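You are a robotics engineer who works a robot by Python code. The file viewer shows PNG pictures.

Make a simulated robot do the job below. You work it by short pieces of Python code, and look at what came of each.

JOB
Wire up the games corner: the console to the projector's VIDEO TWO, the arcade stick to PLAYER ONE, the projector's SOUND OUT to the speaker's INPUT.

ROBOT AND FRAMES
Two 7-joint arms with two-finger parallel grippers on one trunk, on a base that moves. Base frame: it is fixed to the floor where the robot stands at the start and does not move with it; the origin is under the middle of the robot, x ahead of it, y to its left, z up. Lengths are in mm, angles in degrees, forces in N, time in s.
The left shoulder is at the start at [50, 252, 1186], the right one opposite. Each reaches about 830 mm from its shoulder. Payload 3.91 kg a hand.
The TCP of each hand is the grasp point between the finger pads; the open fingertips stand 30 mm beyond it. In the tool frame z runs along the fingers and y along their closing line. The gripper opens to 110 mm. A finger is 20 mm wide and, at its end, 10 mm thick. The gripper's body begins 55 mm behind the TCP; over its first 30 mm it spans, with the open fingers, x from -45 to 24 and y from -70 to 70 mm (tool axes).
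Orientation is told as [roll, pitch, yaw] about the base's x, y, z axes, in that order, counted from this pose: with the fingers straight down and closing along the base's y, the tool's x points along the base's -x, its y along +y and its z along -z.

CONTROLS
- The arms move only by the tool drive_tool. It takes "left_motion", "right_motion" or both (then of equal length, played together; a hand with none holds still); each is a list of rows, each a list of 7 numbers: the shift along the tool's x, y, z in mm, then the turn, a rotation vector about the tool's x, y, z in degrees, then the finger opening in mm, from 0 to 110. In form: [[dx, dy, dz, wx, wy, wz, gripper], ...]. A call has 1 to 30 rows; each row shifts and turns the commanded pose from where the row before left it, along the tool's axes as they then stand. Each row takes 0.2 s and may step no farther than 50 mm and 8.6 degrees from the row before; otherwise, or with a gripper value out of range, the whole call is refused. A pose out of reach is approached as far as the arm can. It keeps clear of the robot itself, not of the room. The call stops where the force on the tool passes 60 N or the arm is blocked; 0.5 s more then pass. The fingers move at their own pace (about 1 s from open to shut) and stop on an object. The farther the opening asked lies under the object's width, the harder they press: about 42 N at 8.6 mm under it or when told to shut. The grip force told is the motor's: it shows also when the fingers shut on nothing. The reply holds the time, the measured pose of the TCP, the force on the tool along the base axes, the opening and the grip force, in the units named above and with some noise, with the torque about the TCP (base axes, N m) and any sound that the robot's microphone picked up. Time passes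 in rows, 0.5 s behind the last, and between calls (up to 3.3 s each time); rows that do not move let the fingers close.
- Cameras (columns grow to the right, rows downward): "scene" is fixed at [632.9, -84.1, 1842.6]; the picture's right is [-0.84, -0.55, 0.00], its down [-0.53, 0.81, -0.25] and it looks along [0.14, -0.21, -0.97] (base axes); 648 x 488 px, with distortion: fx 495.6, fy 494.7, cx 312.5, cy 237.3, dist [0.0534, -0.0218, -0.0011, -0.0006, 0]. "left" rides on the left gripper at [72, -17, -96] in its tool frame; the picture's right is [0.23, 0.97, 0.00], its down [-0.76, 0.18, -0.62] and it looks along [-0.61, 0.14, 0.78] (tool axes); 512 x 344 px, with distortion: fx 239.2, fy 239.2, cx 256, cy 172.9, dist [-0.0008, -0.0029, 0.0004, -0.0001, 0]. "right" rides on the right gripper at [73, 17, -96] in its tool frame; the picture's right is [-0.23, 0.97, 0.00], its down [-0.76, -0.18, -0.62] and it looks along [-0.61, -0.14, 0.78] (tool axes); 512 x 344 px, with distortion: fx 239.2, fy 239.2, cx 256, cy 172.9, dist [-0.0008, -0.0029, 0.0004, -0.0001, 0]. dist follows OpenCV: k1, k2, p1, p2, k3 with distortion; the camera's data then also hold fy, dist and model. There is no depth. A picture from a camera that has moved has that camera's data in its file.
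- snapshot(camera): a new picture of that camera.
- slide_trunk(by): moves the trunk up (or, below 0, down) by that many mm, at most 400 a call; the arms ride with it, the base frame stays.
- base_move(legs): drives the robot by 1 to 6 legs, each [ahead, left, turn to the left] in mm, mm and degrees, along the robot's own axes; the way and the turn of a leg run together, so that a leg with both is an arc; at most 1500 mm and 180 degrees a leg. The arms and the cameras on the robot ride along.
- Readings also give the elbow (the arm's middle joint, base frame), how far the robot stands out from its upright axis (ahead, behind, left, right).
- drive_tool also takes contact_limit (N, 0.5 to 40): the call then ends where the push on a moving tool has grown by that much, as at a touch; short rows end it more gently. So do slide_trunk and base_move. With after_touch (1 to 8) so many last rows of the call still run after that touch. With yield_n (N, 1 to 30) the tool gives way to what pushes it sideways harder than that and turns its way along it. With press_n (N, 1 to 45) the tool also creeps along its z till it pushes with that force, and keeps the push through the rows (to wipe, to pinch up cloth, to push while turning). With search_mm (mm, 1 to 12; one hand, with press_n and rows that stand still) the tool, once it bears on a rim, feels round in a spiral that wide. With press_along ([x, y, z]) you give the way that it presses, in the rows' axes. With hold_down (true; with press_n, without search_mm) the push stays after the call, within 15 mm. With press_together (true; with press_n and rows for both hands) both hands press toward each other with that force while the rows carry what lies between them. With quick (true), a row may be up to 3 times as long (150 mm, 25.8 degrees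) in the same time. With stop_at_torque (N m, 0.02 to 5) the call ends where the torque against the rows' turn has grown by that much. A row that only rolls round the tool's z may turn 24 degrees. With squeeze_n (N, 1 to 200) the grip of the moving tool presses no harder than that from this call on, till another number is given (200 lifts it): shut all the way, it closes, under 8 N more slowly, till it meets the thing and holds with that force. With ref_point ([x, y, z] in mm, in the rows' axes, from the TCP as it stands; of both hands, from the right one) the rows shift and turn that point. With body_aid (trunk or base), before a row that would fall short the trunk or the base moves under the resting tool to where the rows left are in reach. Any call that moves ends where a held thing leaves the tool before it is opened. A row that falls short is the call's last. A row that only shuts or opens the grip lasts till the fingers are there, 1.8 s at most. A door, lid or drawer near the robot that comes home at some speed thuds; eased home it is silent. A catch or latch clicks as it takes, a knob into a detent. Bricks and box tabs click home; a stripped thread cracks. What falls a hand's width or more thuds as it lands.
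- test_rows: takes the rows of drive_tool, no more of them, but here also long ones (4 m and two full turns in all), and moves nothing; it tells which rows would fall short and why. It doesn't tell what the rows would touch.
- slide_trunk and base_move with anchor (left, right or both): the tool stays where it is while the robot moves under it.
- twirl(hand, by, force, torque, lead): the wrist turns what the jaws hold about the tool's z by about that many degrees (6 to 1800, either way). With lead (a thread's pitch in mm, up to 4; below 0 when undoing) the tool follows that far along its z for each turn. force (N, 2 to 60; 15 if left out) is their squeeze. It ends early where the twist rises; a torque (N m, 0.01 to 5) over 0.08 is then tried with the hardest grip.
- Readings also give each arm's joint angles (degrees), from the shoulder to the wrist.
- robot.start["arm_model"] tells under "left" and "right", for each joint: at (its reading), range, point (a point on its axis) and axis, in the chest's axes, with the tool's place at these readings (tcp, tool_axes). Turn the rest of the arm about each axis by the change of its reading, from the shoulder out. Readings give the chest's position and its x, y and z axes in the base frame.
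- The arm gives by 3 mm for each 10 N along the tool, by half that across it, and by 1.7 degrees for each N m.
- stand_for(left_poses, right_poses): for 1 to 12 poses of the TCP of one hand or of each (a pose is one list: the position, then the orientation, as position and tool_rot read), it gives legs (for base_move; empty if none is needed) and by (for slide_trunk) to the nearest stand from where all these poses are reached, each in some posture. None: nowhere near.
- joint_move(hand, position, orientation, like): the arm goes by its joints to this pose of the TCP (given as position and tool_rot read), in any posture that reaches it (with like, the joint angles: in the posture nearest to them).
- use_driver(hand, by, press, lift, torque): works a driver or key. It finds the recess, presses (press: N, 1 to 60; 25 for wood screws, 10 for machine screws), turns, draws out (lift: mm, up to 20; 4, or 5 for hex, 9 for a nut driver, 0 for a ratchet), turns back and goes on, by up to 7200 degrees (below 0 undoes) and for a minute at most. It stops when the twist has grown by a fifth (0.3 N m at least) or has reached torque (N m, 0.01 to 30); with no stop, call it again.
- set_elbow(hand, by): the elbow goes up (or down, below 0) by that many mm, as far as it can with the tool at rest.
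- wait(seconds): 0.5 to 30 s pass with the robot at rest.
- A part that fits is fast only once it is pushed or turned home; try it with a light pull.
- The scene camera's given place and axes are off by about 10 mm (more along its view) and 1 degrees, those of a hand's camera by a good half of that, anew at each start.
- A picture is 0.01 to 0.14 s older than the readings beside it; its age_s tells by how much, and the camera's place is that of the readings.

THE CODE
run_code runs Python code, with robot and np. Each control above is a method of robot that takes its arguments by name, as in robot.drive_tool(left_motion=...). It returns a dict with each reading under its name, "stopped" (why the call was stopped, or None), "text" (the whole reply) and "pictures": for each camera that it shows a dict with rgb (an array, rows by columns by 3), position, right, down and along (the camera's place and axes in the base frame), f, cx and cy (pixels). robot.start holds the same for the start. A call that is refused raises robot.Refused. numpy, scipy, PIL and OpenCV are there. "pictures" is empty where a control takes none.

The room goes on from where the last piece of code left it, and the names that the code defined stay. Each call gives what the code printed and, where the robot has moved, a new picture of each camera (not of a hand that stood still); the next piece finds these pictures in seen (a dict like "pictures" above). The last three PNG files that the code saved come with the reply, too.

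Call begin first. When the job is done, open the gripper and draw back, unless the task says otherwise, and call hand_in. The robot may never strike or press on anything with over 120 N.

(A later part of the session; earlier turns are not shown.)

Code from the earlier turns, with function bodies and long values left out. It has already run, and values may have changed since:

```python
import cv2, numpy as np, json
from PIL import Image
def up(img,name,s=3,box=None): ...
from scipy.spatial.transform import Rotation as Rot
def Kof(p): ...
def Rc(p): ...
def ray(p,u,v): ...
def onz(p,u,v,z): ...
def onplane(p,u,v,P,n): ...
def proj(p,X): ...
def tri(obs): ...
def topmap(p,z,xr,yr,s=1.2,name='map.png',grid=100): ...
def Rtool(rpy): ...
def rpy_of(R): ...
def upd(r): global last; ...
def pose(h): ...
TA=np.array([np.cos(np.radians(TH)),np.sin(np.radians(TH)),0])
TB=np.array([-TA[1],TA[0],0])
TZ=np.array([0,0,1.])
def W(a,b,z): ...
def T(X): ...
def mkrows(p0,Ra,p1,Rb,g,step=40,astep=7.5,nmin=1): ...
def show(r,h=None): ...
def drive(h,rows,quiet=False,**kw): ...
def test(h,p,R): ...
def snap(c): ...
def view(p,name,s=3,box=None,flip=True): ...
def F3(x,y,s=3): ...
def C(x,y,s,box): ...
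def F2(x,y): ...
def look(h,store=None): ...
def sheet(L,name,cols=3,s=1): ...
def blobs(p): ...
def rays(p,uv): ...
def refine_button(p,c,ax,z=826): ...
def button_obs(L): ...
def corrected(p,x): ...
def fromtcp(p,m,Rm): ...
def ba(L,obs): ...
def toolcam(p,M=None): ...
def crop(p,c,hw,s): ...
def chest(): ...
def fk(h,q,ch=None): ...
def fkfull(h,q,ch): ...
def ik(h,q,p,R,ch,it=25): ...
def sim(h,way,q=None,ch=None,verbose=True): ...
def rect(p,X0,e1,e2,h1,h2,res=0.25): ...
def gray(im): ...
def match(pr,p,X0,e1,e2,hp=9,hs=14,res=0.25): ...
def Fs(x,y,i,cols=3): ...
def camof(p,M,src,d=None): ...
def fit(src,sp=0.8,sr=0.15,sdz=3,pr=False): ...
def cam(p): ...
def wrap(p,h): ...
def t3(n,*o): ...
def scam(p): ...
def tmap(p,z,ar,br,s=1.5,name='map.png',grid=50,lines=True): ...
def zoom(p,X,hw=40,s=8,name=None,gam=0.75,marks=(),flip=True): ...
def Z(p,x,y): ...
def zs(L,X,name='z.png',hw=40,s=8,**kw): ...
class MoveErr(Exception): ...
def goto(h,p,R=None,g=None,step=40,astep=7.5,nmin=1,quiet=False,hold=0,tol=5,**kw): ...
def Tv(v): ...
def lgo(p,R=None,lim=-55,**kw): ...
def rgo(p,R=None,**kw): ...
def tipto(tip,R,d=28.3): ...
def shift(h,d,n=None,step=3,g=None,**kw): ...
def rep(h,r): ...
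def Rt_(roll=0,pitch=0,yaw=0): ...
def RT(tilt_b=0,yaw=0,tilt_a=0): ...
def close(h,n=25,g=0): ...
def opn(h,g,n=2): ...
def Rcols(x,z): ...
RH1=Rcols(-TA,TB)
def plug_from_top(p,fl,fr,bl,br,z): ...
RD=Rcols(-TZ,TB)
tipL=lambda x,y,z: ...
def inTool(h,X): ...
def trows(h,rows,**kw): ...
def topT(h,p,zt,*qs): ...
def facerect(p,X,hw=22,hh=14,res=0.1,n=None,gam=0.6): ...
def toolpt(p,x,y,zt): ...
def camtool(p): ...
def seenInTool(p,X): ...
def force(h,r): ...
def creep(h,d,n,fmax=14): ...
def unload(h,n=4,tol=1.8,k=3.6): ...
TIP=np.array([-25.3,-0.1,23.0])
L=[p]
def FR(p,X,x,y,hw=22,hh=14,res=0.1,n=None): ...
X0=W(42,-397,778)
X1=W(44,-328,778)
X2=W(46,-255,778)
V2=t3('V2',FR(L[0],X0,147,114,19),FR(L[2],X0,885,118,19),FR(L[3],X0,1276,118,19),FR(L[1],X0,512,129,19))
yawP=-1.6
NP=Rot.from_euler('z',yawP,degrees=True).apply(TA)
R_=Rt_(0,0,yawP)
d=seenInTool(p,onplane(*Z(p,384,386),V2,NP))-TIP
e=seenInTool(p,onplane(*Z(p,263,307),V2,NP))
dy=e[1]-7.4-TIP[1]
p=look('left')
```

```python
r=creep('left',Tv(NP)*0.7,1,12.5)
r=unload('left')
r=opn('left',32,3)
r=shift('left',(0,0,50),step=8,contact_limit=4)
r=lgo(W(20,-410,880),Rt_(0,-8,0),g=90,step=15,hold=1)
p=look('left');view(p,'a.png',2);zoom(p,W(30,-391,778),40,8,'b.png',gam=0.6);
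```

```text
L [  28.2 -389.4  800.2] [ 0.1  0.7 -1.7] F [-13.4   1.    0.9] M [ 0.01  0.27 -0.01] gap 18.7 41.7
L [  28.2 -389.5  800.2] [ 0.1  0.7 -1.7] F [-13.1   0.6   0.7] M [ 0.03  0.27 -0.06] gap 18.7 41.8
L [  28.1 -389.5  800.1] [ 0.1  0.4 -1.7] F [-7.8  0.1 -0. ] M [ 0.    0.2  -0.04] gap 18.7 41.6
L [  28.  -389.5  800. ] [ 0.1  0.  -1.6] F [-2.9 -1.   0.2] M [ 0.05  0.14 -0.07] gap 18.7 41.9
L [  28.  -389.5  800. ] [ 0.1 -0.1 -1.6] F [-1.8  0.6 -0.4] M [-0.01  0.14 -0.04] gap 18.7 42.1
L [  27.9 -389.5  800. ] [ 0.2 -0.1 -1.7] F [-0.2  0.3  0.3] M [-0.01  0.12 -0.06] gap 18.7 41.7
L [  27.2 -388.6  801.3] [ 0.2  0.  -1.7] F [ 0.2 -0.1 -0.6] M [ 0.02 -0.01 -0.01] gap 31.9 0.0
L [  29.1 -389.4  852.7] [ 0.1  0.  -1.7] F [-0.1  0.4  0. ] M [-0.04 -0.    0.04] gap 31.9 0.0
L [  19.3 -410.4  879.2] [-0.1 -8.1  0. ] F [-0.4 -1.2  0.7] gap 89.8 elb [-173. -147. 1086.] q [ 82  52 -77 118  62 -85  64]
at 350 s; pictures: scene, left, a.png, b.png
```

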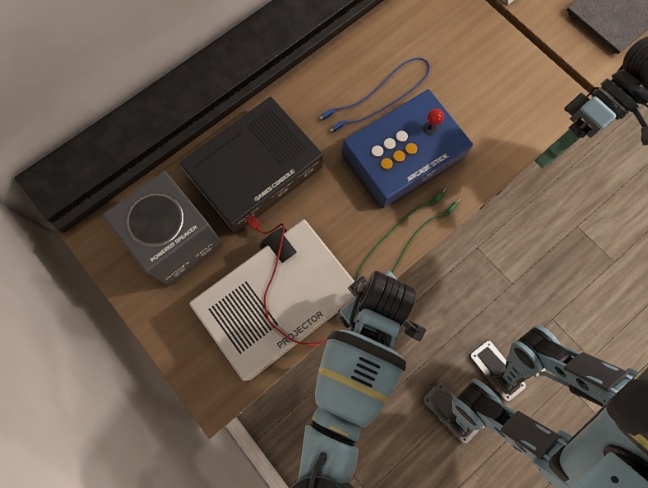

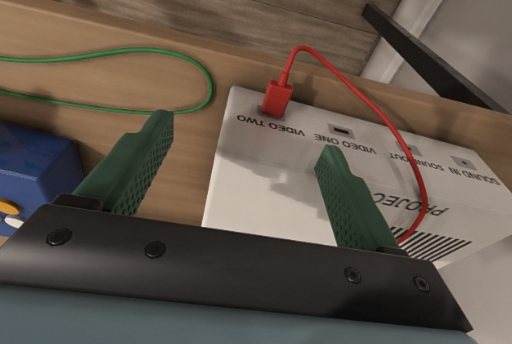

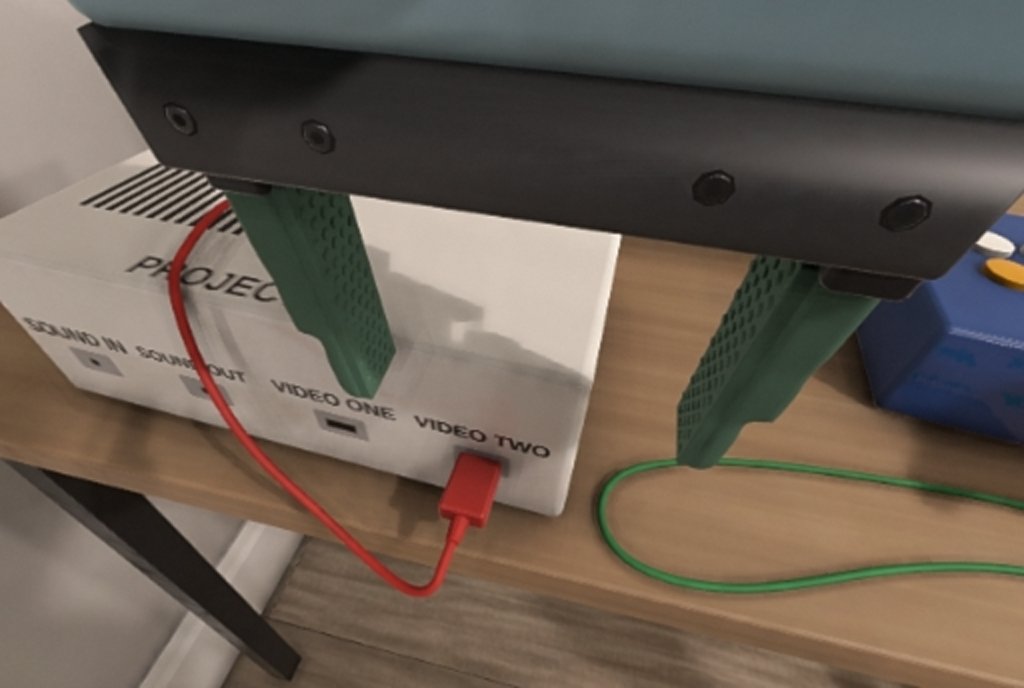

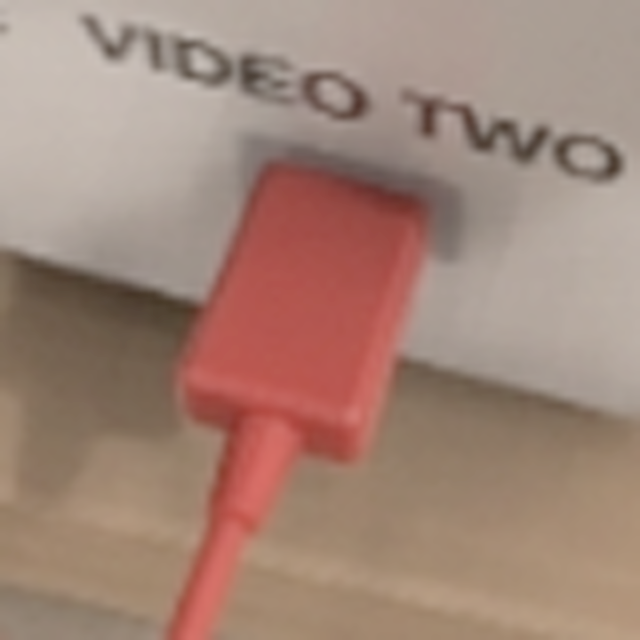

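```python
r=lgo(W(20,-520,900),Rt_(0,0,-30),g=30)
r=upd(robot.base_move(legs=[[80,-30,0]]));print(T(list(r['robot x, y, heading'][:2])+[0]),T(r['left_elbow']),T(r['left_position']),T(r['right_position']),r['stopped'])
r=rgo(W(120,-1000,1000),RT(0,0,30))
sim('left',[(W(90,-700,880),Rt_(0,0,-85)),(W(100,-722,772),Rt_(0,0,-85))])
r=lgo(W(80,-680,880),Rt_(0,0,-85),g=70,hold=1);L=[look('left')]
r=lgo(W(75,-715,830),Rt_(0,0,-85),hold=1,step=15,contact_limit=5);look('left',L)
zs(L,W(82,-725,747),hw=55,s=7)
```

```text
L [  21.1 -521.3  898.9] [  0.    0.2 -29.9] F [ 0.5 -0.5 -0.4] gap 30.1 elb [ -96. -236. 1081.] q [ 89  33 -80 108  72 -93  43]
[-337.41 -674.43    0.  ] [ -19.86 -264.64 1080.4 ] [ 101.04 -550.84  899.8 ] [  82.91 -861.61  999.2 ] None
R [ 118.1 -999.5  999. ] [29.8  0.   0.1] F [ 0.  -0.1 -0.1] gap 50.4 elb [ -156. -1213.  1082.] q [ 66  62 -34 103  99 -91  33]
sim [  90. -700.  880.] q [ 92.   9. -88.  93.  71. -90.  -2.] elbow [  24. -399. 1082.] max b -279 min z 1079 err 0.0
sim [ 100. -722.  772.] q [ 84.   3. -94.  76.  64. -79.  -8.] elbow [   4. -437. 1034.] max b -407 min z 1034 err 0.0
L [  78.4 -680.1  879.7] [  0.    0.3 -85.2] F [-0.1  0.5 -0.2] gap 70.0 elb [  20. -380. 1083.] q [ 92  13 -88  98  71 -90  -1]
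L [  76.2 -715.9  829.9] [  0.    0.3 -85.1] F [-0.3  0.1  0.4] gap 70.0 elb [  13. -418. 1057.] q [ 87   7 -91  89  66 -86  -2]
at 359 s; pictures: scene, right, left, z.png
```

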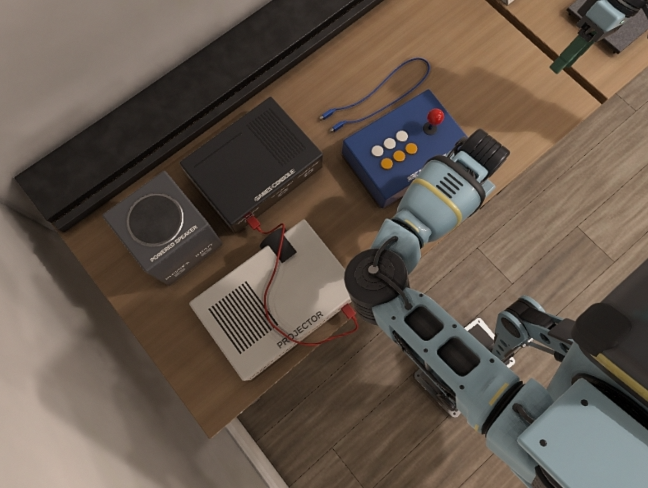

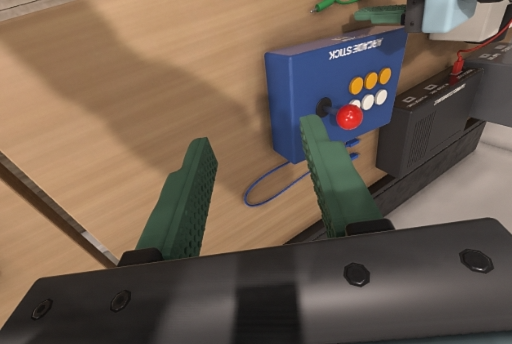

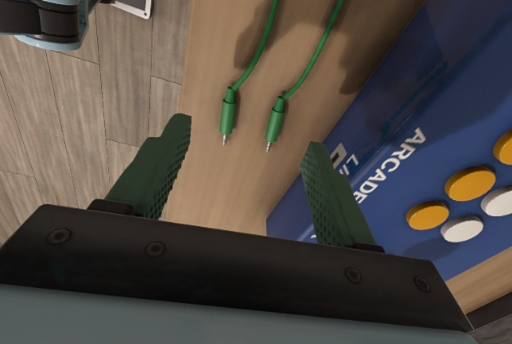

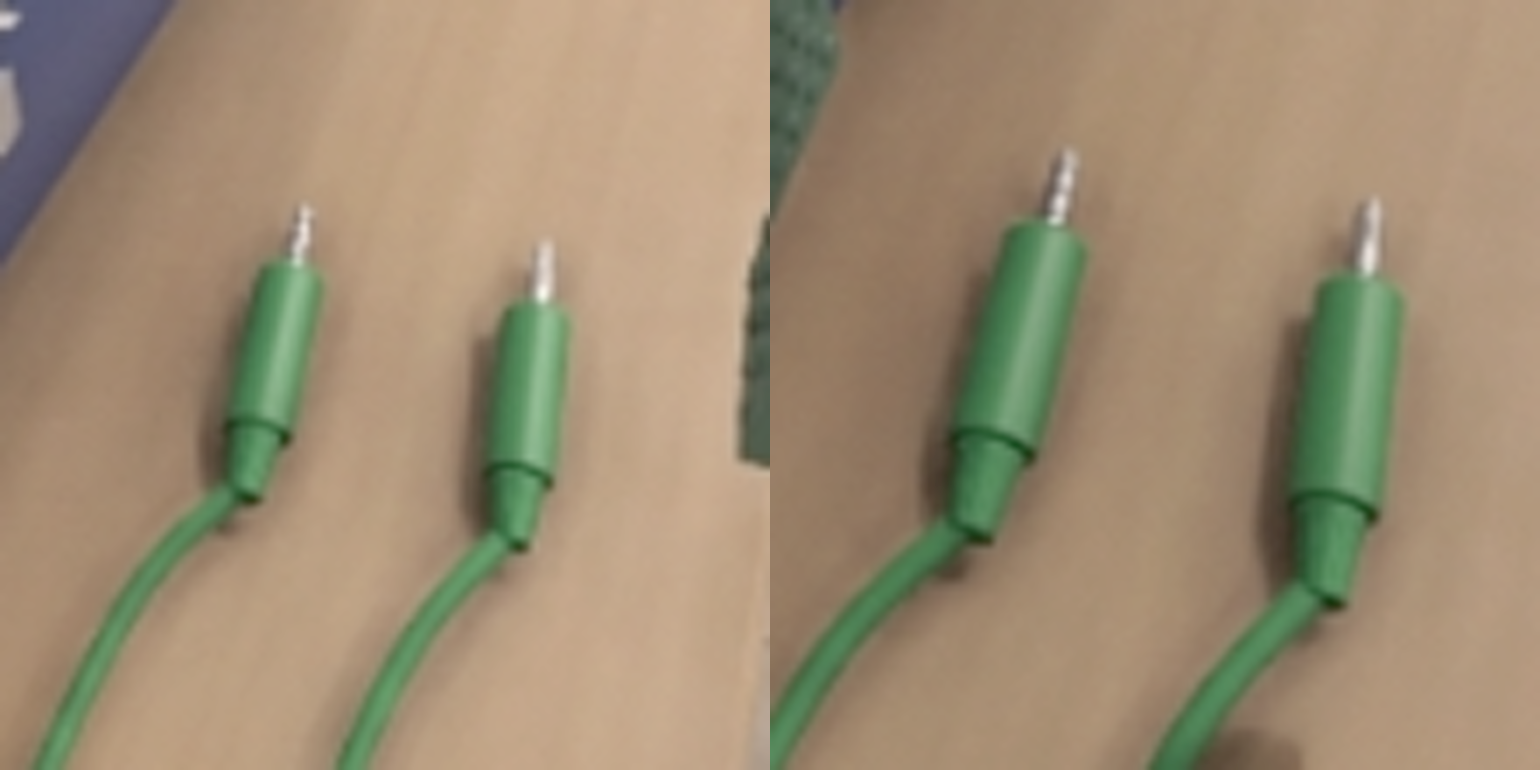

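```python
def jack(p,tip,rear,z):
    t=onz(*Z(p,*tip),z);b=onz(*Z(p,*rear),z);d=(t-b)/np.linalg.norm(t-b);yaw=np.degrees(np.arctan2(d@TB,d@TA))
    print('tip',T(t).round(1),'rear',T(b).round(1),'len %.1f yaw %.1f'%(np.linalg.norm(t-b),yaw));return t,b,d,yaw
jack(L[0],(306,204),(259,440),747)
t,b,d,yaw=jack(L[1],(1071,148),(992,459),747);print(T(onz(*Z(L[1],1047,242),747)))
jack(L[1],(1376,197),(1335,519),747)
Rg=Rt_(0,0,yaw);c=b+d*12
r=lgo(tipto([c[0],c[1],770],Rg),Rg,g=24,step=15,contact_limit=5)
r=lgo(tipto([c[0],c[1],744.5],Rg),Rg,step=5,contact_limit=4,tol=0)
r=close('left',20)
r=shift('left',(0,0,50),step=10)
p=look('left');zoom(p,tipL(-5,0,25),50,7,'b.png');
```

```text
tip [ 102.9 -752.1  747. ] rear [  96.7 -710.1  747. ] len 42.5 yaw -81.7
tip [ 102.1 -752.9  747. ] rear [  96.4 -710.5  747. ] len 42.8 yaw -82.4
[ 100.21 -738.89  747.  ]
tip [  63. -758.  747.] rear [  57.8 -715.8  747. ] len 42.5 yaw -82.9
L [  97.7 -720.8  797.9] [  0.   -0.4 -82.3] F [ 0.6 -0.1 -0.6] gap 24.2 elb [  10. -432. 1040.] q [ 85   4 -92  80  65 -82  -4]
L [  98.7 -723.1  772.9] [  0.   -0.4 -82.3] F [-0.4 -0.  -0.3] gap 24.2 elb [   1. -439. 1033.] q [ 83   3 -92  76  63 -80  -6]
L [  98.7 -722.9  772.6] [  0.   -0.4 -82.3] F [-0.   0.2 -0.1] M [ 0.03 -0.03  0.  ] gap 9.5 22.6
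L [  98.5 -723.2  823.6] [  0.   -0.3 -82.3] F [-0.1  0.5 -0.4] M [-0.   -0.02 -0.01] gap 9.5 22.0
at 366 s; pictures: scene, left, b.png
```

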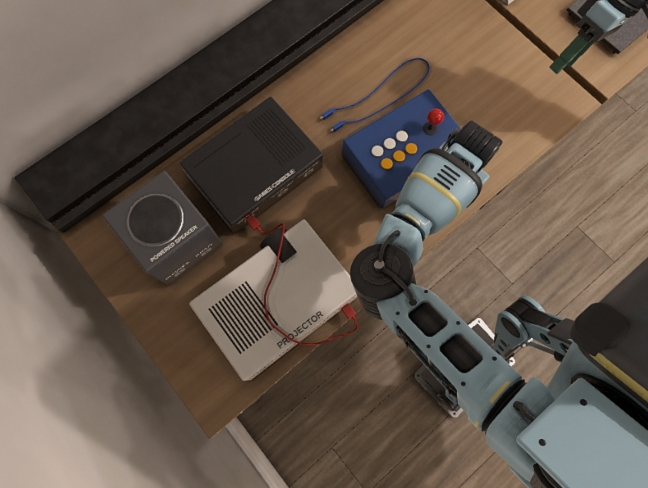

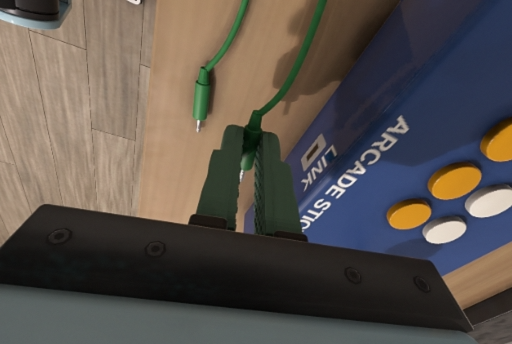

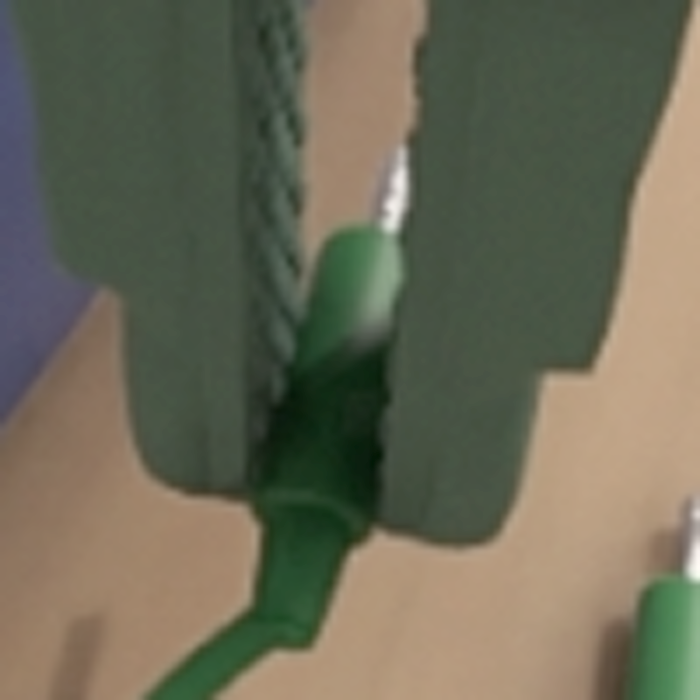

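```python
r=lgo(W(100,-700,890),Rg,step=20)
r=lgo(W(170,-560,910),Rt_(0,0,-40),step=15)
r=lgo(W(180,-400,915),Rt_(0,0,0),step=15,contact_limit=3)
r=lgo(W(180,-260,915),Rt_(0,0,20),step=15,contact_limit=3)
```

```text
L [  98.6 -700.6  889.9] [  0.1   0.3 -82.5] F [ 0.8 -0.3  1.4] gap 9.5 elb [  27. -402. 1086.] q [ 93   9 -87  91  72 -91  -1]
L [ 171.7 -559.6  909.8] [ -0.1   0.  -39.8] F [ 0.1 -0.5 -0.2] gap 9.5 elb [   4. -297. 1093.] q [ 93  27 -79  92  74 -92  23]
L [ 178.5 -401.   914.6] [-0.2  0.1  0. ] F [-0.3  0.7 -0.2] gap 9.5 elb [ -60. -202. 1105.] q [ 89  47 -73  94  75 -92  45]
L [ 180.5 -258.9  915.6] [ 0.1 -0.2 19.9] F [-0.1 -0.3  0.2] gap 9.5 elb [-108. -152. 1117.] q [ 87  59 -70  87  78 -89  46]
at 383 s; pictures: scene, left
```

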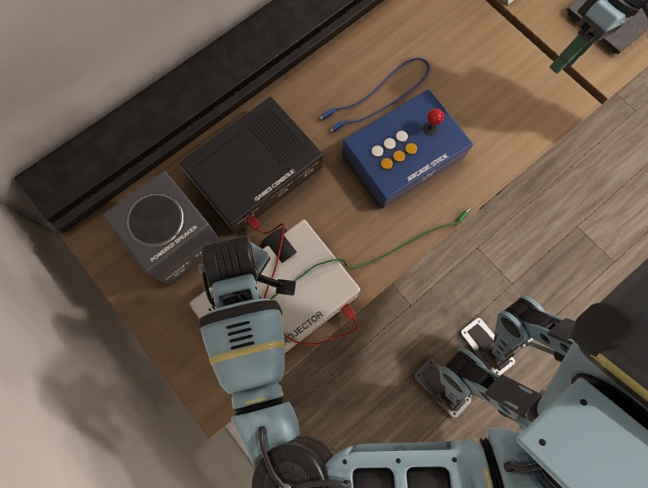

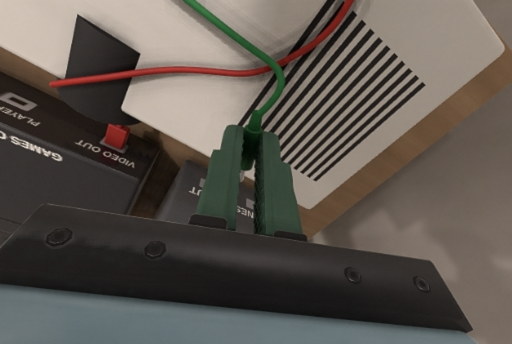

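```python
r=lgo(W(190,-170,910),Rt_(0,0,20),step=12,contact_limit=3)
r=lgo(W(195,-75,900),Rt_(0,0,20),step=12,contact_limit=3)
s1_=snap('scene')
r=lgo(W(195,-72,800),Rt_(0,0,20),step=12,contact_limit=3)
s2_=snap('scene')
Image.fromarray(np.vstack([tmap(scam(s),748,(-50,350),(-850,0),s=1.3,name=None) for s in (s1_,s2_)])).save('map.png')
```

```text
L [ 190.2 -170.9  911.3] [ 0.1 -0.3 19.9] F [ 0.3 -0.1  0.4] gap 9.5 elb [-116. -146. 1127.] q [ 87  61 -69  73  79 -86  30]
L [193.7 -75.7 898.9] [-0.2  0.2 19.7] F [-0.4 -0.2 -0.1] gap 9.5 elb [-102. -158. 1123.] q [ 88  57 -67  48  79 -85   9]
L [196.1 -70.2 800.6] [ 0.2  0.4 20.3] F [-0.4 -0.1  0.2] gap 9.5 elb [ -67. -201. 1082.] q [ 82  46 -66  28  78 -74   0]
at 396 s; pictures: scene, left, map.png
```

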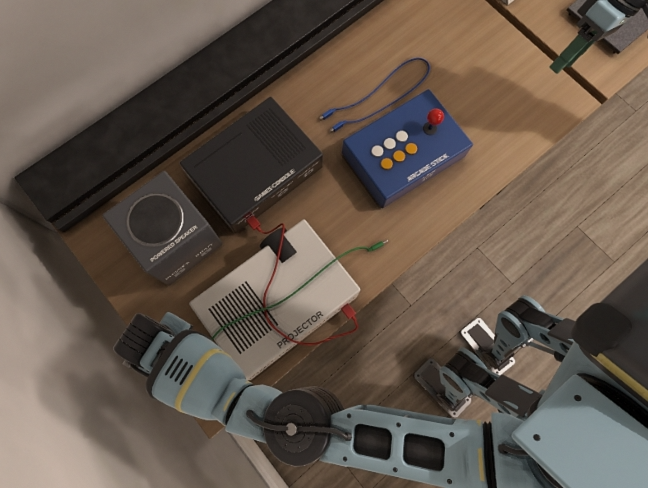

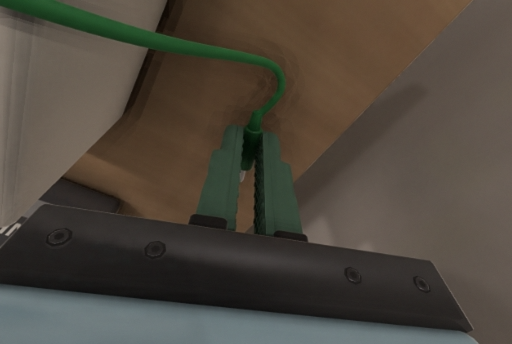

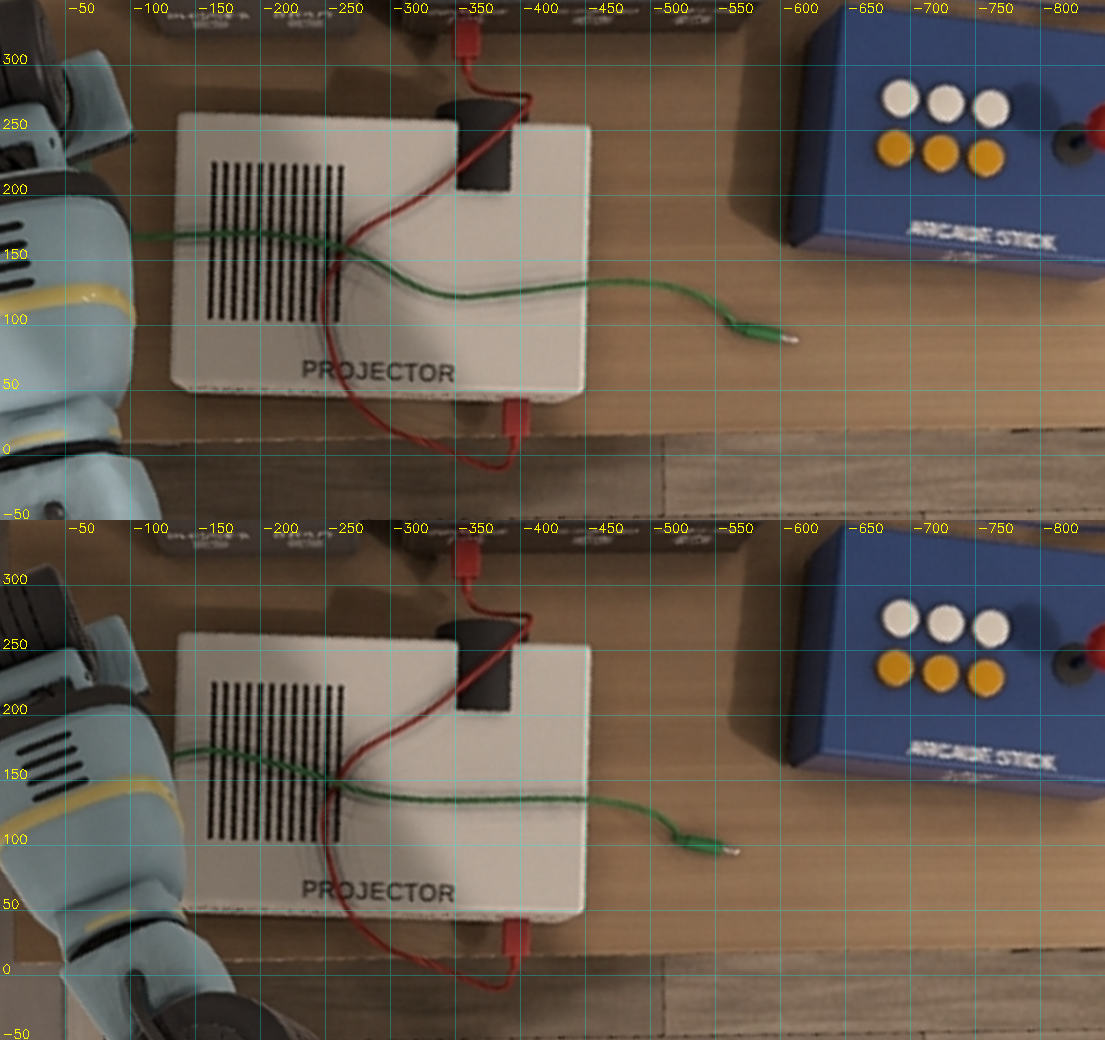

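```python
r=lgo(W(190,-75,774),Rt_(0,0,20),step=4,contact_limit=3,tol=8)
r=opn('left',26,3)
r=shift('left',(0,0,60),step=10)
p=look('left');view(p,'a.png',2)
r=lgo(W(180,-90,930),Rt_(0,0,10),step=25)
r=lgo(W(150,-330,950),Rt_(0,0,0),step=25)
```

```text
L [188.5 -75.5 772. ] [ 0.  -0.2 19.9] F [-0.6 -0.8  0.4] gap 9.5 elb [ -69. -204. 1069.] q [ 79  45 -65  27  78 -71  -1]
L [188.5 -75.5 772. ] [ 0.1 -0.1 19.8] F [ 0.1 -0.3 -0.1] M [-0.02 -0.02  0.  ] gap 25.3 0.2
L [189.2 -77.4 833.4] [ 0.1 -0.1 19.8] F [ 0.5 -1.2  0.3] M [ 0.04 -0.06 -0.03] gap 25.3 0.1
L [178.8 -89.  930.4] [ 0.  -0.3 10.2] F [-0.3  0.1  0.3] gap 25.3 elb [-122. -138. 1137.] q [ 92  64 -70  62  82 -87   7]
L [ 152.8 -328.7  950.2] [ 0.1 -0.2  0.1] F [-0.   0.1 -0.4] gap 25.3 elb [-105. -157. 1123.] q [ 89  58 -69 100  79 -94  40]
at 404 s; pictures: scene, left, a.png
```

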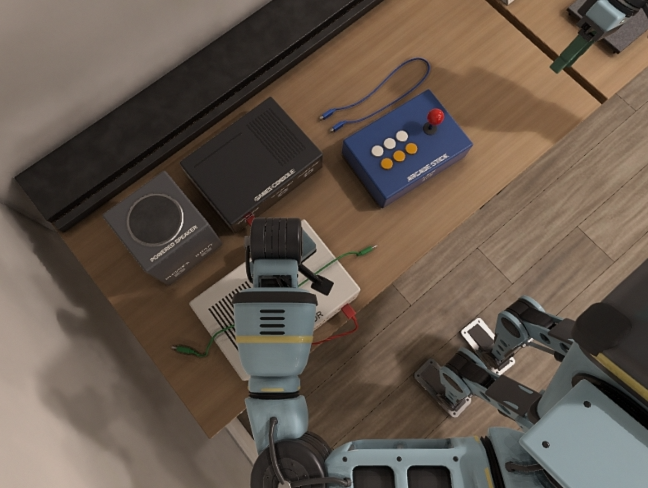

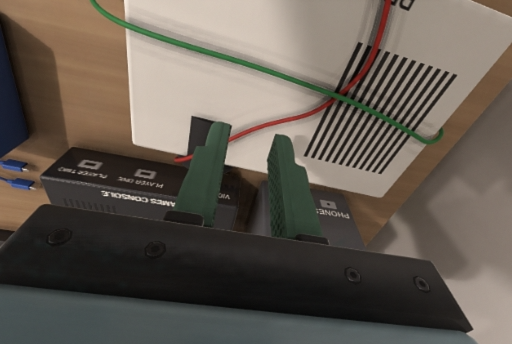

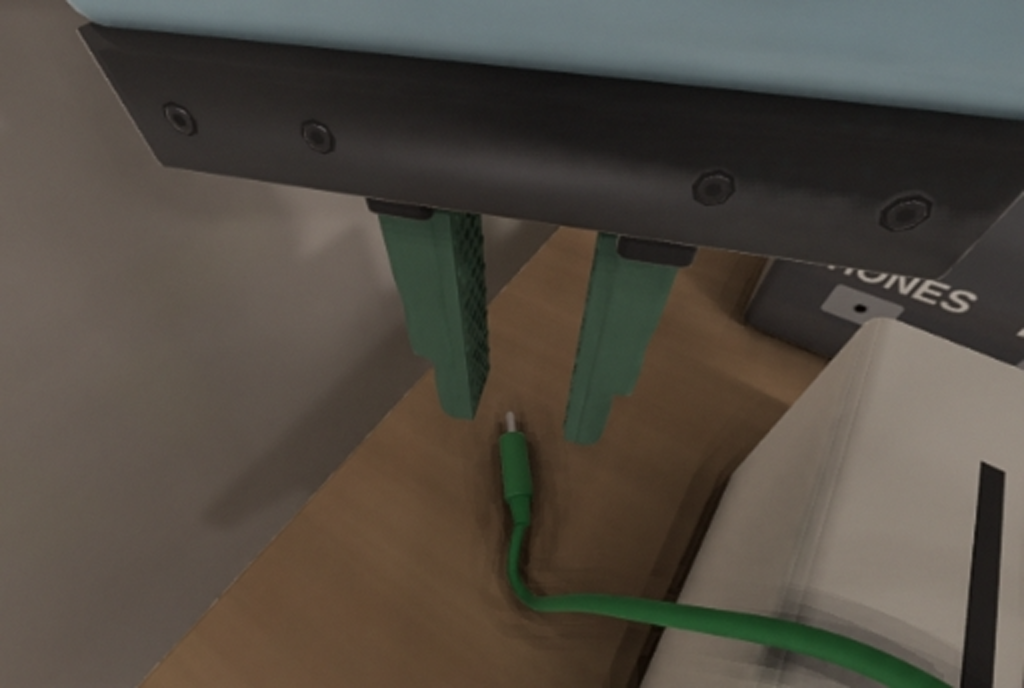

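```python
r=lgo(W(150,-420,960),Rt_(0,0,30),step=30)
r=upd(robot.base_move(legs=[[105,-45,0]],contact_limit=6));print(T(list(r['robot x, y, heading'][:2])+[0]),T(r['left_elbow']),T(r['left_position']),T(r['right_position']),r['stopped'],r['stands out'])
sim('left',[(W(390,-640,900),Rt_(0,0,90)),(W(383,-662,772),Rt_(0,0,90)),(W(423,-662,772),Rt_(0,0,90)),(W(300,-560,950),Rt_(0,0,0)),(W(170,-490,960),Rt_(0,0,-90)),(W(305,-451,800),Rt_(0,0,0))])
```

```text
L [ 148.6 -420.   961.1] [ 0.2  0.3 29.8] F [ 0.2  0.2 -0.4] gap 25.3 elb [ -61. -194. 1114.] q [ 91  48 -69 104  78 -98  82]
[-233.72 -719.32    0.  ] [  43.74 -241.83 1115.3 ] [ 250.98 -464.85  960.2 ] [  222.64 -1045.77  1000.7 ] None [543.0, 280.0, 556.0, 615.0]
sim [ 390. -640.  900.] q [ 94.   5. -71.  48.  66. -91. 129.] elbow [ 135. -466. 1099.] max b -258 min z 1092 err 0.0
sim [ 383. -662.  772.] q [ 87. -11. -73.  13.  64. -72. 115.] elbow [ 111. -563. 1069.] max b -474 min z 1065 err 0.1
sim [ 423. -662.  772.] q [ 86. -11. -54.  13.  45. -72. 113.] elbow [ 113. -559. 1071.] max b -559 min z 1071 err 29.5
sim [ 300. -560.  950.] q [  79.   23.  -49.   89.   58. -113.   49.] elbow [  90. -359. 1037.] max b -359 min z 1021 err 17.8
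sim [ 170. -490.  960.] q [  74.   48.  -53.  123.   73. -109.  -26.] elbow [  17. -238. 1059.] max b -238 min z 1037 err 0.0
sim [ 305. -451.  800.] q [ 65.  33. -49.  80.  52. -93.  32.] elbow [  31. -308.  994.] max b -240 min z 994 err 0.0
at 408 s; pictures: scene, right, left
```

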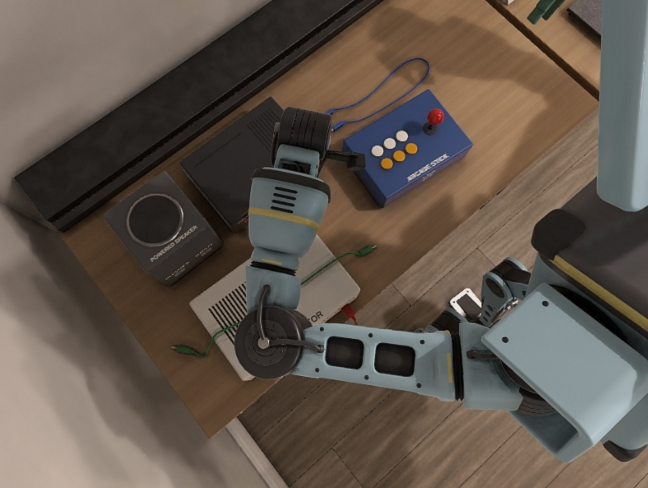

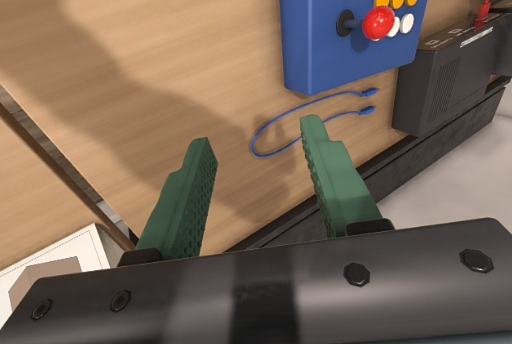

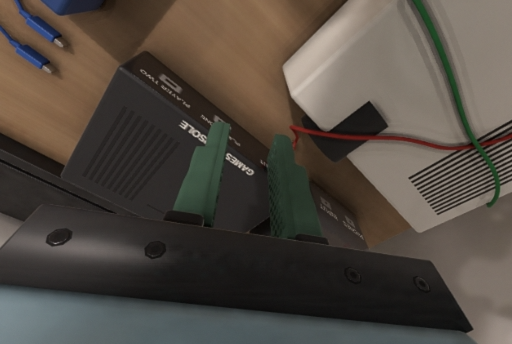

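```python
r=lgo(W(300,-560,910),Rt_(0,0,70),step=30)
r=upd(robot.slide_trunk(by=-90,anchor='both'));print(r['stopped'],T(r['chest position']),r['chest axes'],r['stands out'],T(r['left_elbow']),T(r['left_position']),T(r['right_position']),T(r['right_elbow']))
sim('left',[(W(390,-640,900),Rt_(0,0,90)),(W(383,-662,772),Rt_(0,0,90)),(W(423,-662,772),Rt_(0,0,90)),(W(300,-560,930),Rt_(0,0,0)),(W(200,-490,960),Rt_(0,0,-90)),(W(305,-451,800),Rt_(0,0,0))])
```

```text
L [ 300.1 -562.1  909.4] [-0.1 -0.2 70.2] F [ 0.1 -0.8  0.1] gap 25.3 elb [  93. -332. 1077.] q [ 87  29 -70  87  69 -97 124]
None [-182.   -721.83 1102.7 ] [[0.8253, -0.2536, -0.5045], [0.2937, 0.9559, 0.0], [0.4822, -0.1481, 0.8634]] [598.0, 305.0, 476.0, 619.0] [ 124.35 -323.96 1016.1 ] [ 300.18 -559.47  911.3 ] [  221.9  -1044.74  1002.  ] [  -15.71 -1263.05  1008.9 ]
sim [ 390. -640.  900.] q [ 108.   10.  -66.   62.   69. -103.  137.] elbow [ 163. -439. 1034.] max b -348 min z 1016 err 0.0
sim [ 383. -662.  772.] q [ 98.   6. -71.  55.  63. -90. 135.] elbow [ 148. -462.  976.] max b -441 min z 976 err 0.0
sim [ 423. -662.  772.] q [103.  -3. -71.  32.  64. -85. 123.] elbow [ 153. -518. 1001.] max b -518 min z 1001 err 0.0
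sim [ 300. -560.  930.] q [ 108.   32.  -69.   96.   81. -106.   60.] elbow [ 128. -316. 1042.] max b -316 min z 996 err 0.0
sim [ 200. -490.  960.] q [ 108.   51.  -65.  121.   92. -107.  -22.] elbow [  64. -229. 1057.] max b -229 min z 1043 err 0.0
sim [ 305. -451.  800.] q [ 94.  45. -70.  94.  72. -92.  45.] elbow [  68. -254.  989.] max b -228 min z 989 err 0.0
at 411 s; pictures: scene, left
```

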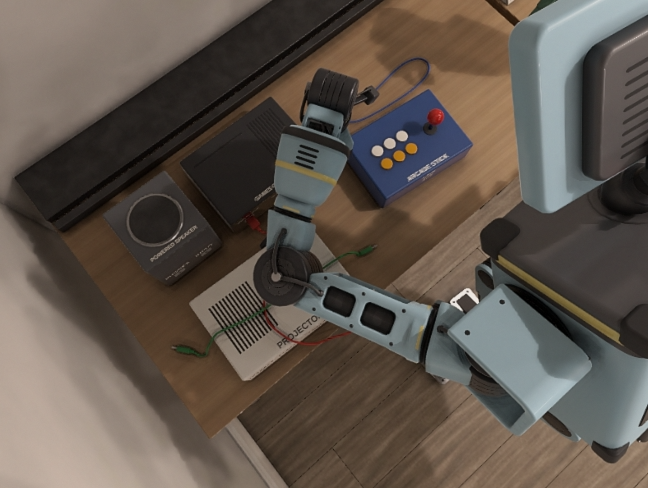

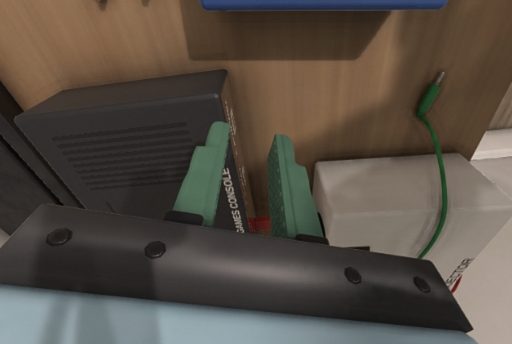

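```python
r=lgo(W(400,-700,880),Rt_(0,0,90),g=90,hold=1);L=[look('left')]
r=lgo(W(403,-655,830),Rt_(0,0,90),hold=1,step=15,contact_limit=5);look('left',L)
zs(L,W(403,-660,750),hw=55,s=7)
```

```text
L [ 399.5 -702.4  880. ] [ 0.3  0.1 89.9] F [-0.6 -0.4  0. ] gap 89.6 elb [ 162. -504. 1051.] q [111  -1 -73  46  71 -96 135]
L [ 402.7 -654.7  828.6] [-0.1 -0.2 89.9] F [-0.7 -0.7  0.8] gap 89.6 elb [ 162. -462. 1019.] q [107   6 -76  52  72 -92 134]
at 416 s; pictures: scene, left, z.png
```

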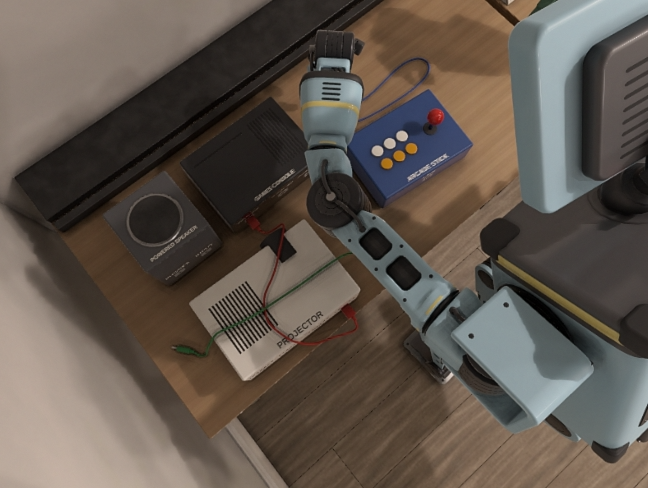

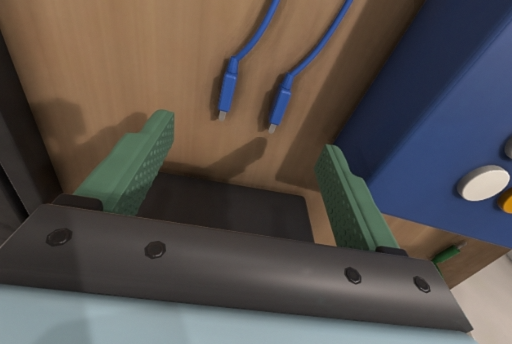

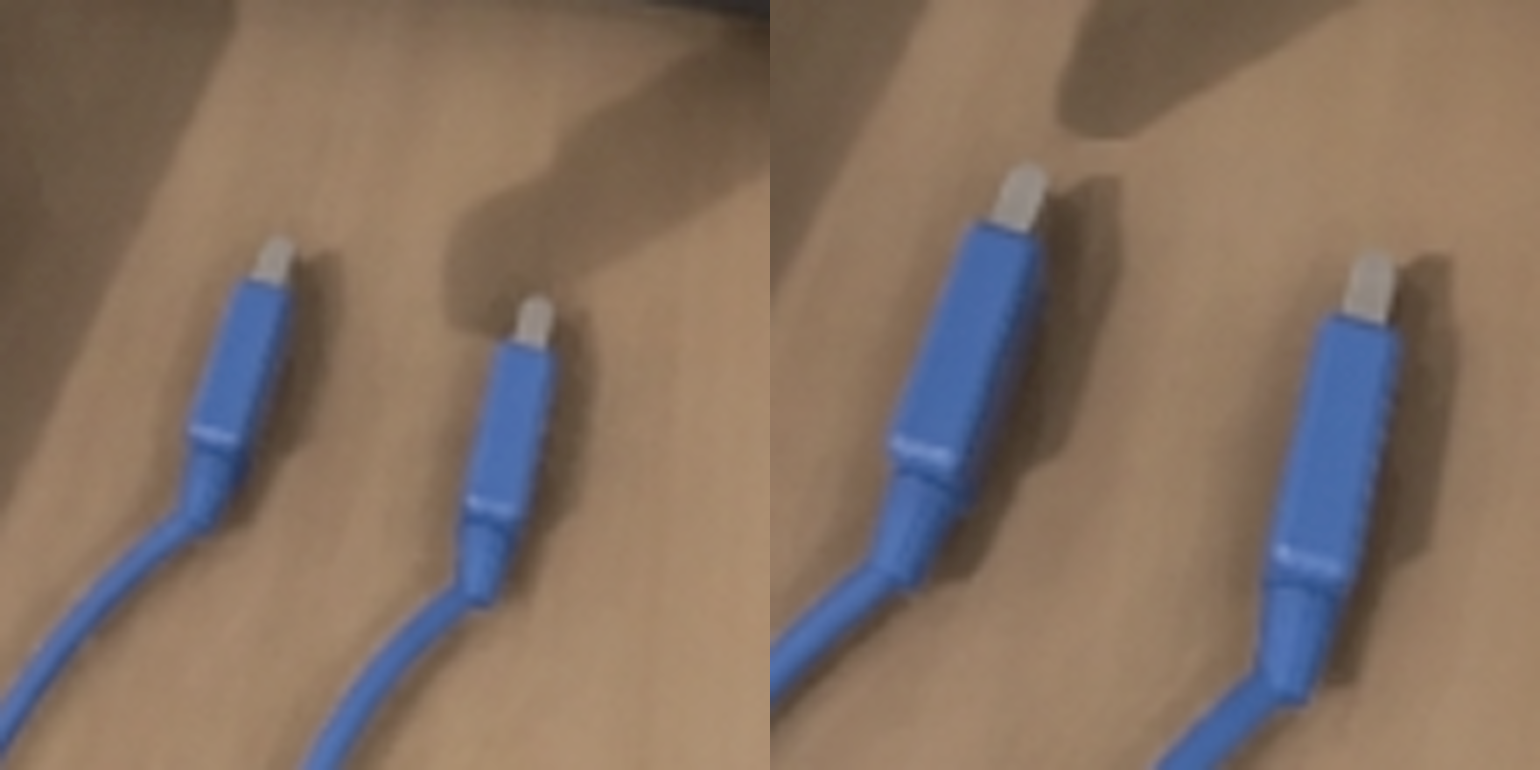

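```python
t3('fl',Z(L[0],240,280),Z(L[1],974,222));t3('br',Z(L[0],236,447),Z(L[1],951,466));t3('tip',Z(L[0],282,236),Z(L[1],1033,162))
f,d,yaw=plug_from_top(L[1],(974,222),(1037,236),(890,445),(953,467),757.5)
U2=plug_from_top(L[1],(1325,313),(1399,328),(1269,556),(1347,578),757.5)
Rg=Rt_(0,0,yaw);c=f-d*15.5
r=lgo(tipto([c[0],c[1],775],Rg),Rg,g=24,step=12,hold=3,contact_limit=5)
r=lgo(tipto([c[0],c[1],745],Rg),Rg,step=5,contact_limit=4)
r=close('left',25)
r=shift('left',(0,0,50),step=10)
p=look('left');zoom(p,tipL(-5,0,25),50,7,'b.png');
```

```text
fl [ 377.5 -643.4  743.5] [0.2, 0.2]
br [ 384.2 -673.4  747.2] [0.2, 0.2]
tip [ 382.5 -634.5  744.7] [0.1, 0.1]
front [ 384.  -650.1  757.5] back [ 382.6 -676.4  757.5] len 26.4 w 7.2 6.9 yaw 87.1
front [ 423.9 -651.6  757.5] back [ 422.5 -678.2  757.5] len 26.6 w 7.9 7.7 yaw 86.9
L [ 383.4 -664.7  803.8] [ 0.1 -0.2 87. ] F [-0.7 -0.   0.7] gap 41.6 elb [ 157. -456. 1003.] q [104   7 -77  57  70 -90 135]
L [ 383.3 -664.9  771.1] [-0.2  0.4 87.2] F [-1.   0.5  0.8] gap 24.3 elb [ 152. -461.  988.] q [101   6 -77  55  68 -87 134]
L [ 383.3 -664.9  771.1] [-0.2  0.4 87.2] F [ 0.   0.1 -0. ] M [-0.02 -0.01  0.01] gap 8.2 31.6
L [ 382.4 -665.4  822.9] [-0.2  0.4 87.2] F [-1.2 -0.1 -1. ] M [0.02 0.01 0.01] gap 8.2 31.6
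at 424 s; pictures: scene, left, b.png
```

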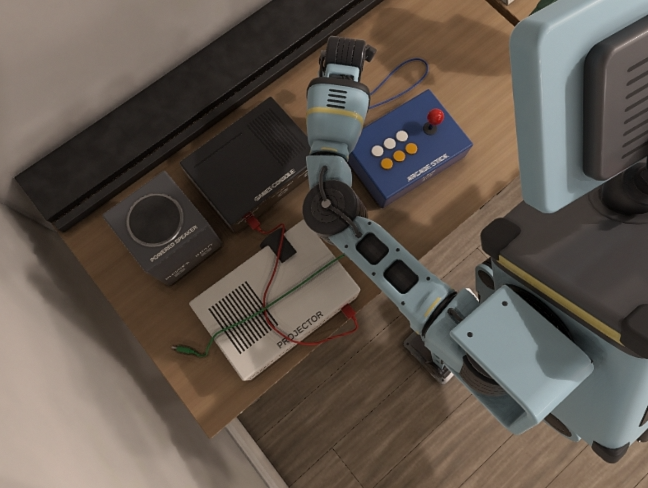

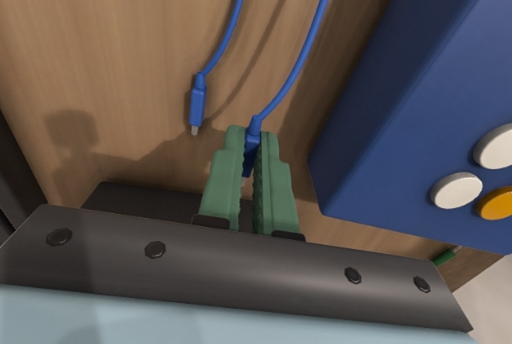

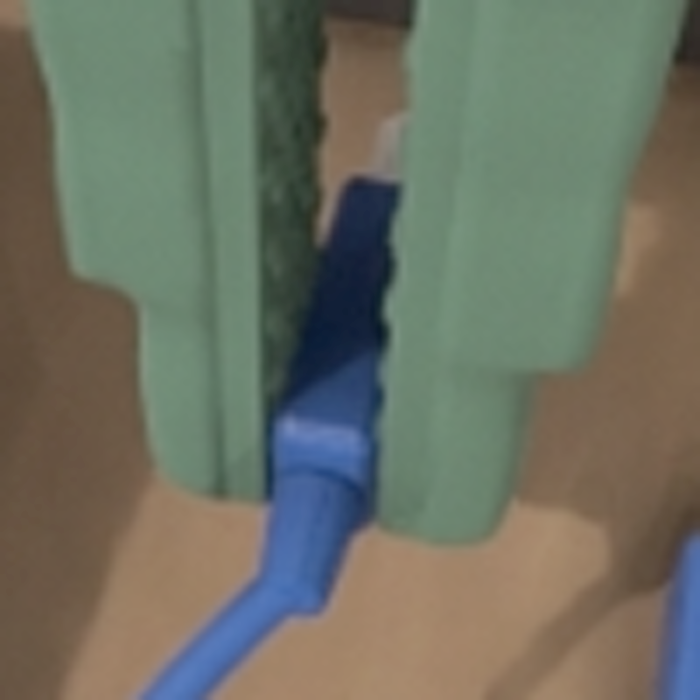

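```python
r=lgo(W(370,-650,900),Rg,step=20)
r=lgo(W(290,-540,915),Rt_(0,0,20),step=15)
r=upd(robot.slide_trunk(by=90,anchor='both'));print(r['stopped'],T(r['chest position']),T(r['left_position']),T(r['right_position']))
r=upd(robot.base_move(legs=[[-90,50,0]]));print(T(list(r['robot x, y, heading'][:2])+[0]),T(r['left_elbow']),T(r['left_position']),T(r['right_position']),r['stopped'])
RL=Rt_(0,0,-90)
r=lgo(W(150,-490,962),RL,step=15)
p=look('left');view(p,'a.png',2)
```

```text
L [ 371.6 -650.5  899. ] [ 0.2  0.1 87.1] F [ 0.2  0.6 -0.1] gap 8.2 elb [ 165. -429. 1046.] q [ 110   12  -73   67   76 -100  139]
L [ 289.7 -540.   915.4] [ 0.2 -0.1 19.7] F [-0.3  0.1  0.1] gap 7.5 elb [ 114. -293. 1044.] q [ 109   37  -72   99   82 -102   80]
None [-207.17 -721.3  1194.3 ] [ 288.77 -541.11  915.6 ] [  221.51 -1044.13   999.6 ]
[-330.05 -672.16    0.  ] [   3.64 -253.64 1108.5 ] [ 199.87 -491.56  914.6 ] [ 132.73 -993.6   999.3 ] None
L [ 150.4 -488.3  962.5] [  0.2  -0.2 -89.9] F [ 0.2 -0.3  0.4] gap 7.8 elb [ -11. -223. 1144.] q [101  41 -83 106  83 -92 -26]
at 435 s; pictures: scene, right, left, a.png
```

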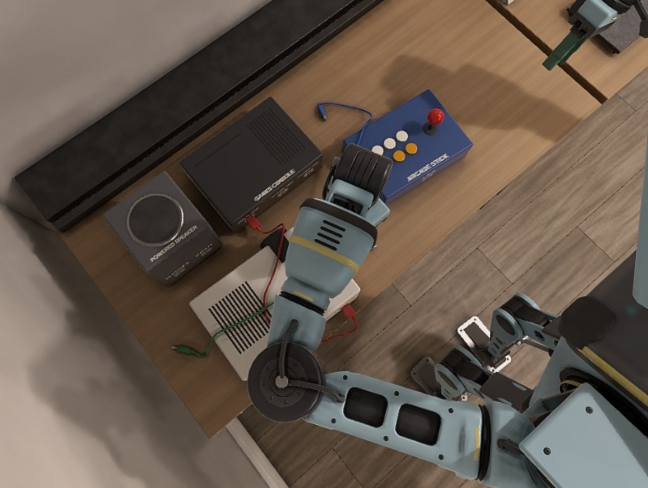

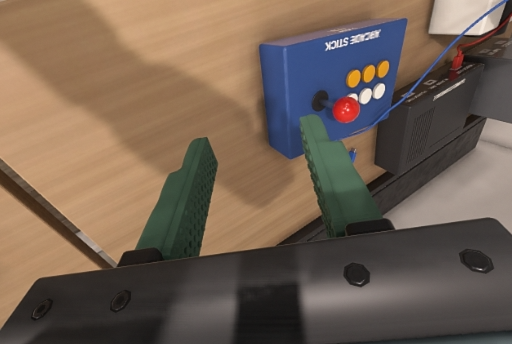

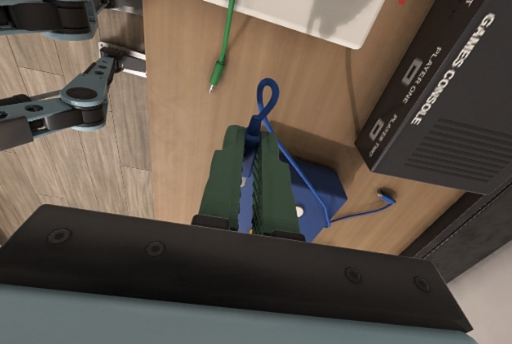

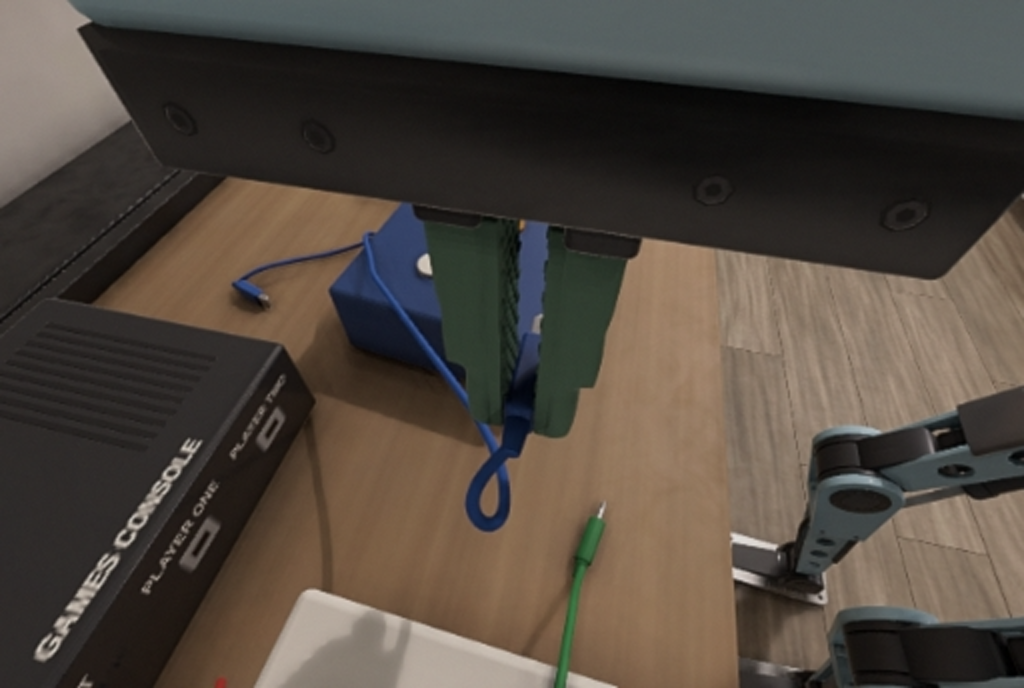

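```python
r=rgo(W(110,-820,1020),RT(0,0,70),g=20)
r=rgo(W(140,-690,1000),RH1)
r=rgo(W(145,-615,970),RD)
r=rgo(W(150,-575,941),RD,step=15,hold=1,contact_limit=4)
pr=look('right');pl=look('left')
X=tipL(-20,0,21)
Image.fromarray(np.hstack([zoom(pr,X,36,10,marks=[tipL(-26,0,21)]),zoom(pl,X,36,10,marks=[tipL(-26,0,16)])])).save('a.png')
```

```text
R [ 110.1 -820.2 1020.8] [70.2  0.   0.2] F [ 0.1 -0.1  0.5] gap 19.7 elb [ -134. -1155.   994.] q [ 50  47 -28 112 113 -66  35]
R [ 139.7 -692.2  999.1] [90.1  0.   0.1] F [ 0.2 -0.9  0. ] gap 19.7 elb [ -112. -1042.   921.] q [ 49  24 -33 100 113 -56  23]
R [ 146.1 -614.8  969.5] [ 94.9 -89.7  -5. ] F [-0.5  0.5  0. ] gap 19.7 elb [-113. -960.  900.] q [ 47   9 -32  92 100 -58 -68]
R [ 149.5 -573.   941.8] [-16.3 -89.7 106. ] F [0.  0.5 0.9] gap 19.7 elb [-108. -926.  901.] q [ 47   4 -34  84  98 -57 -74]
at 443 s; pictures: scene, right, a.png
```

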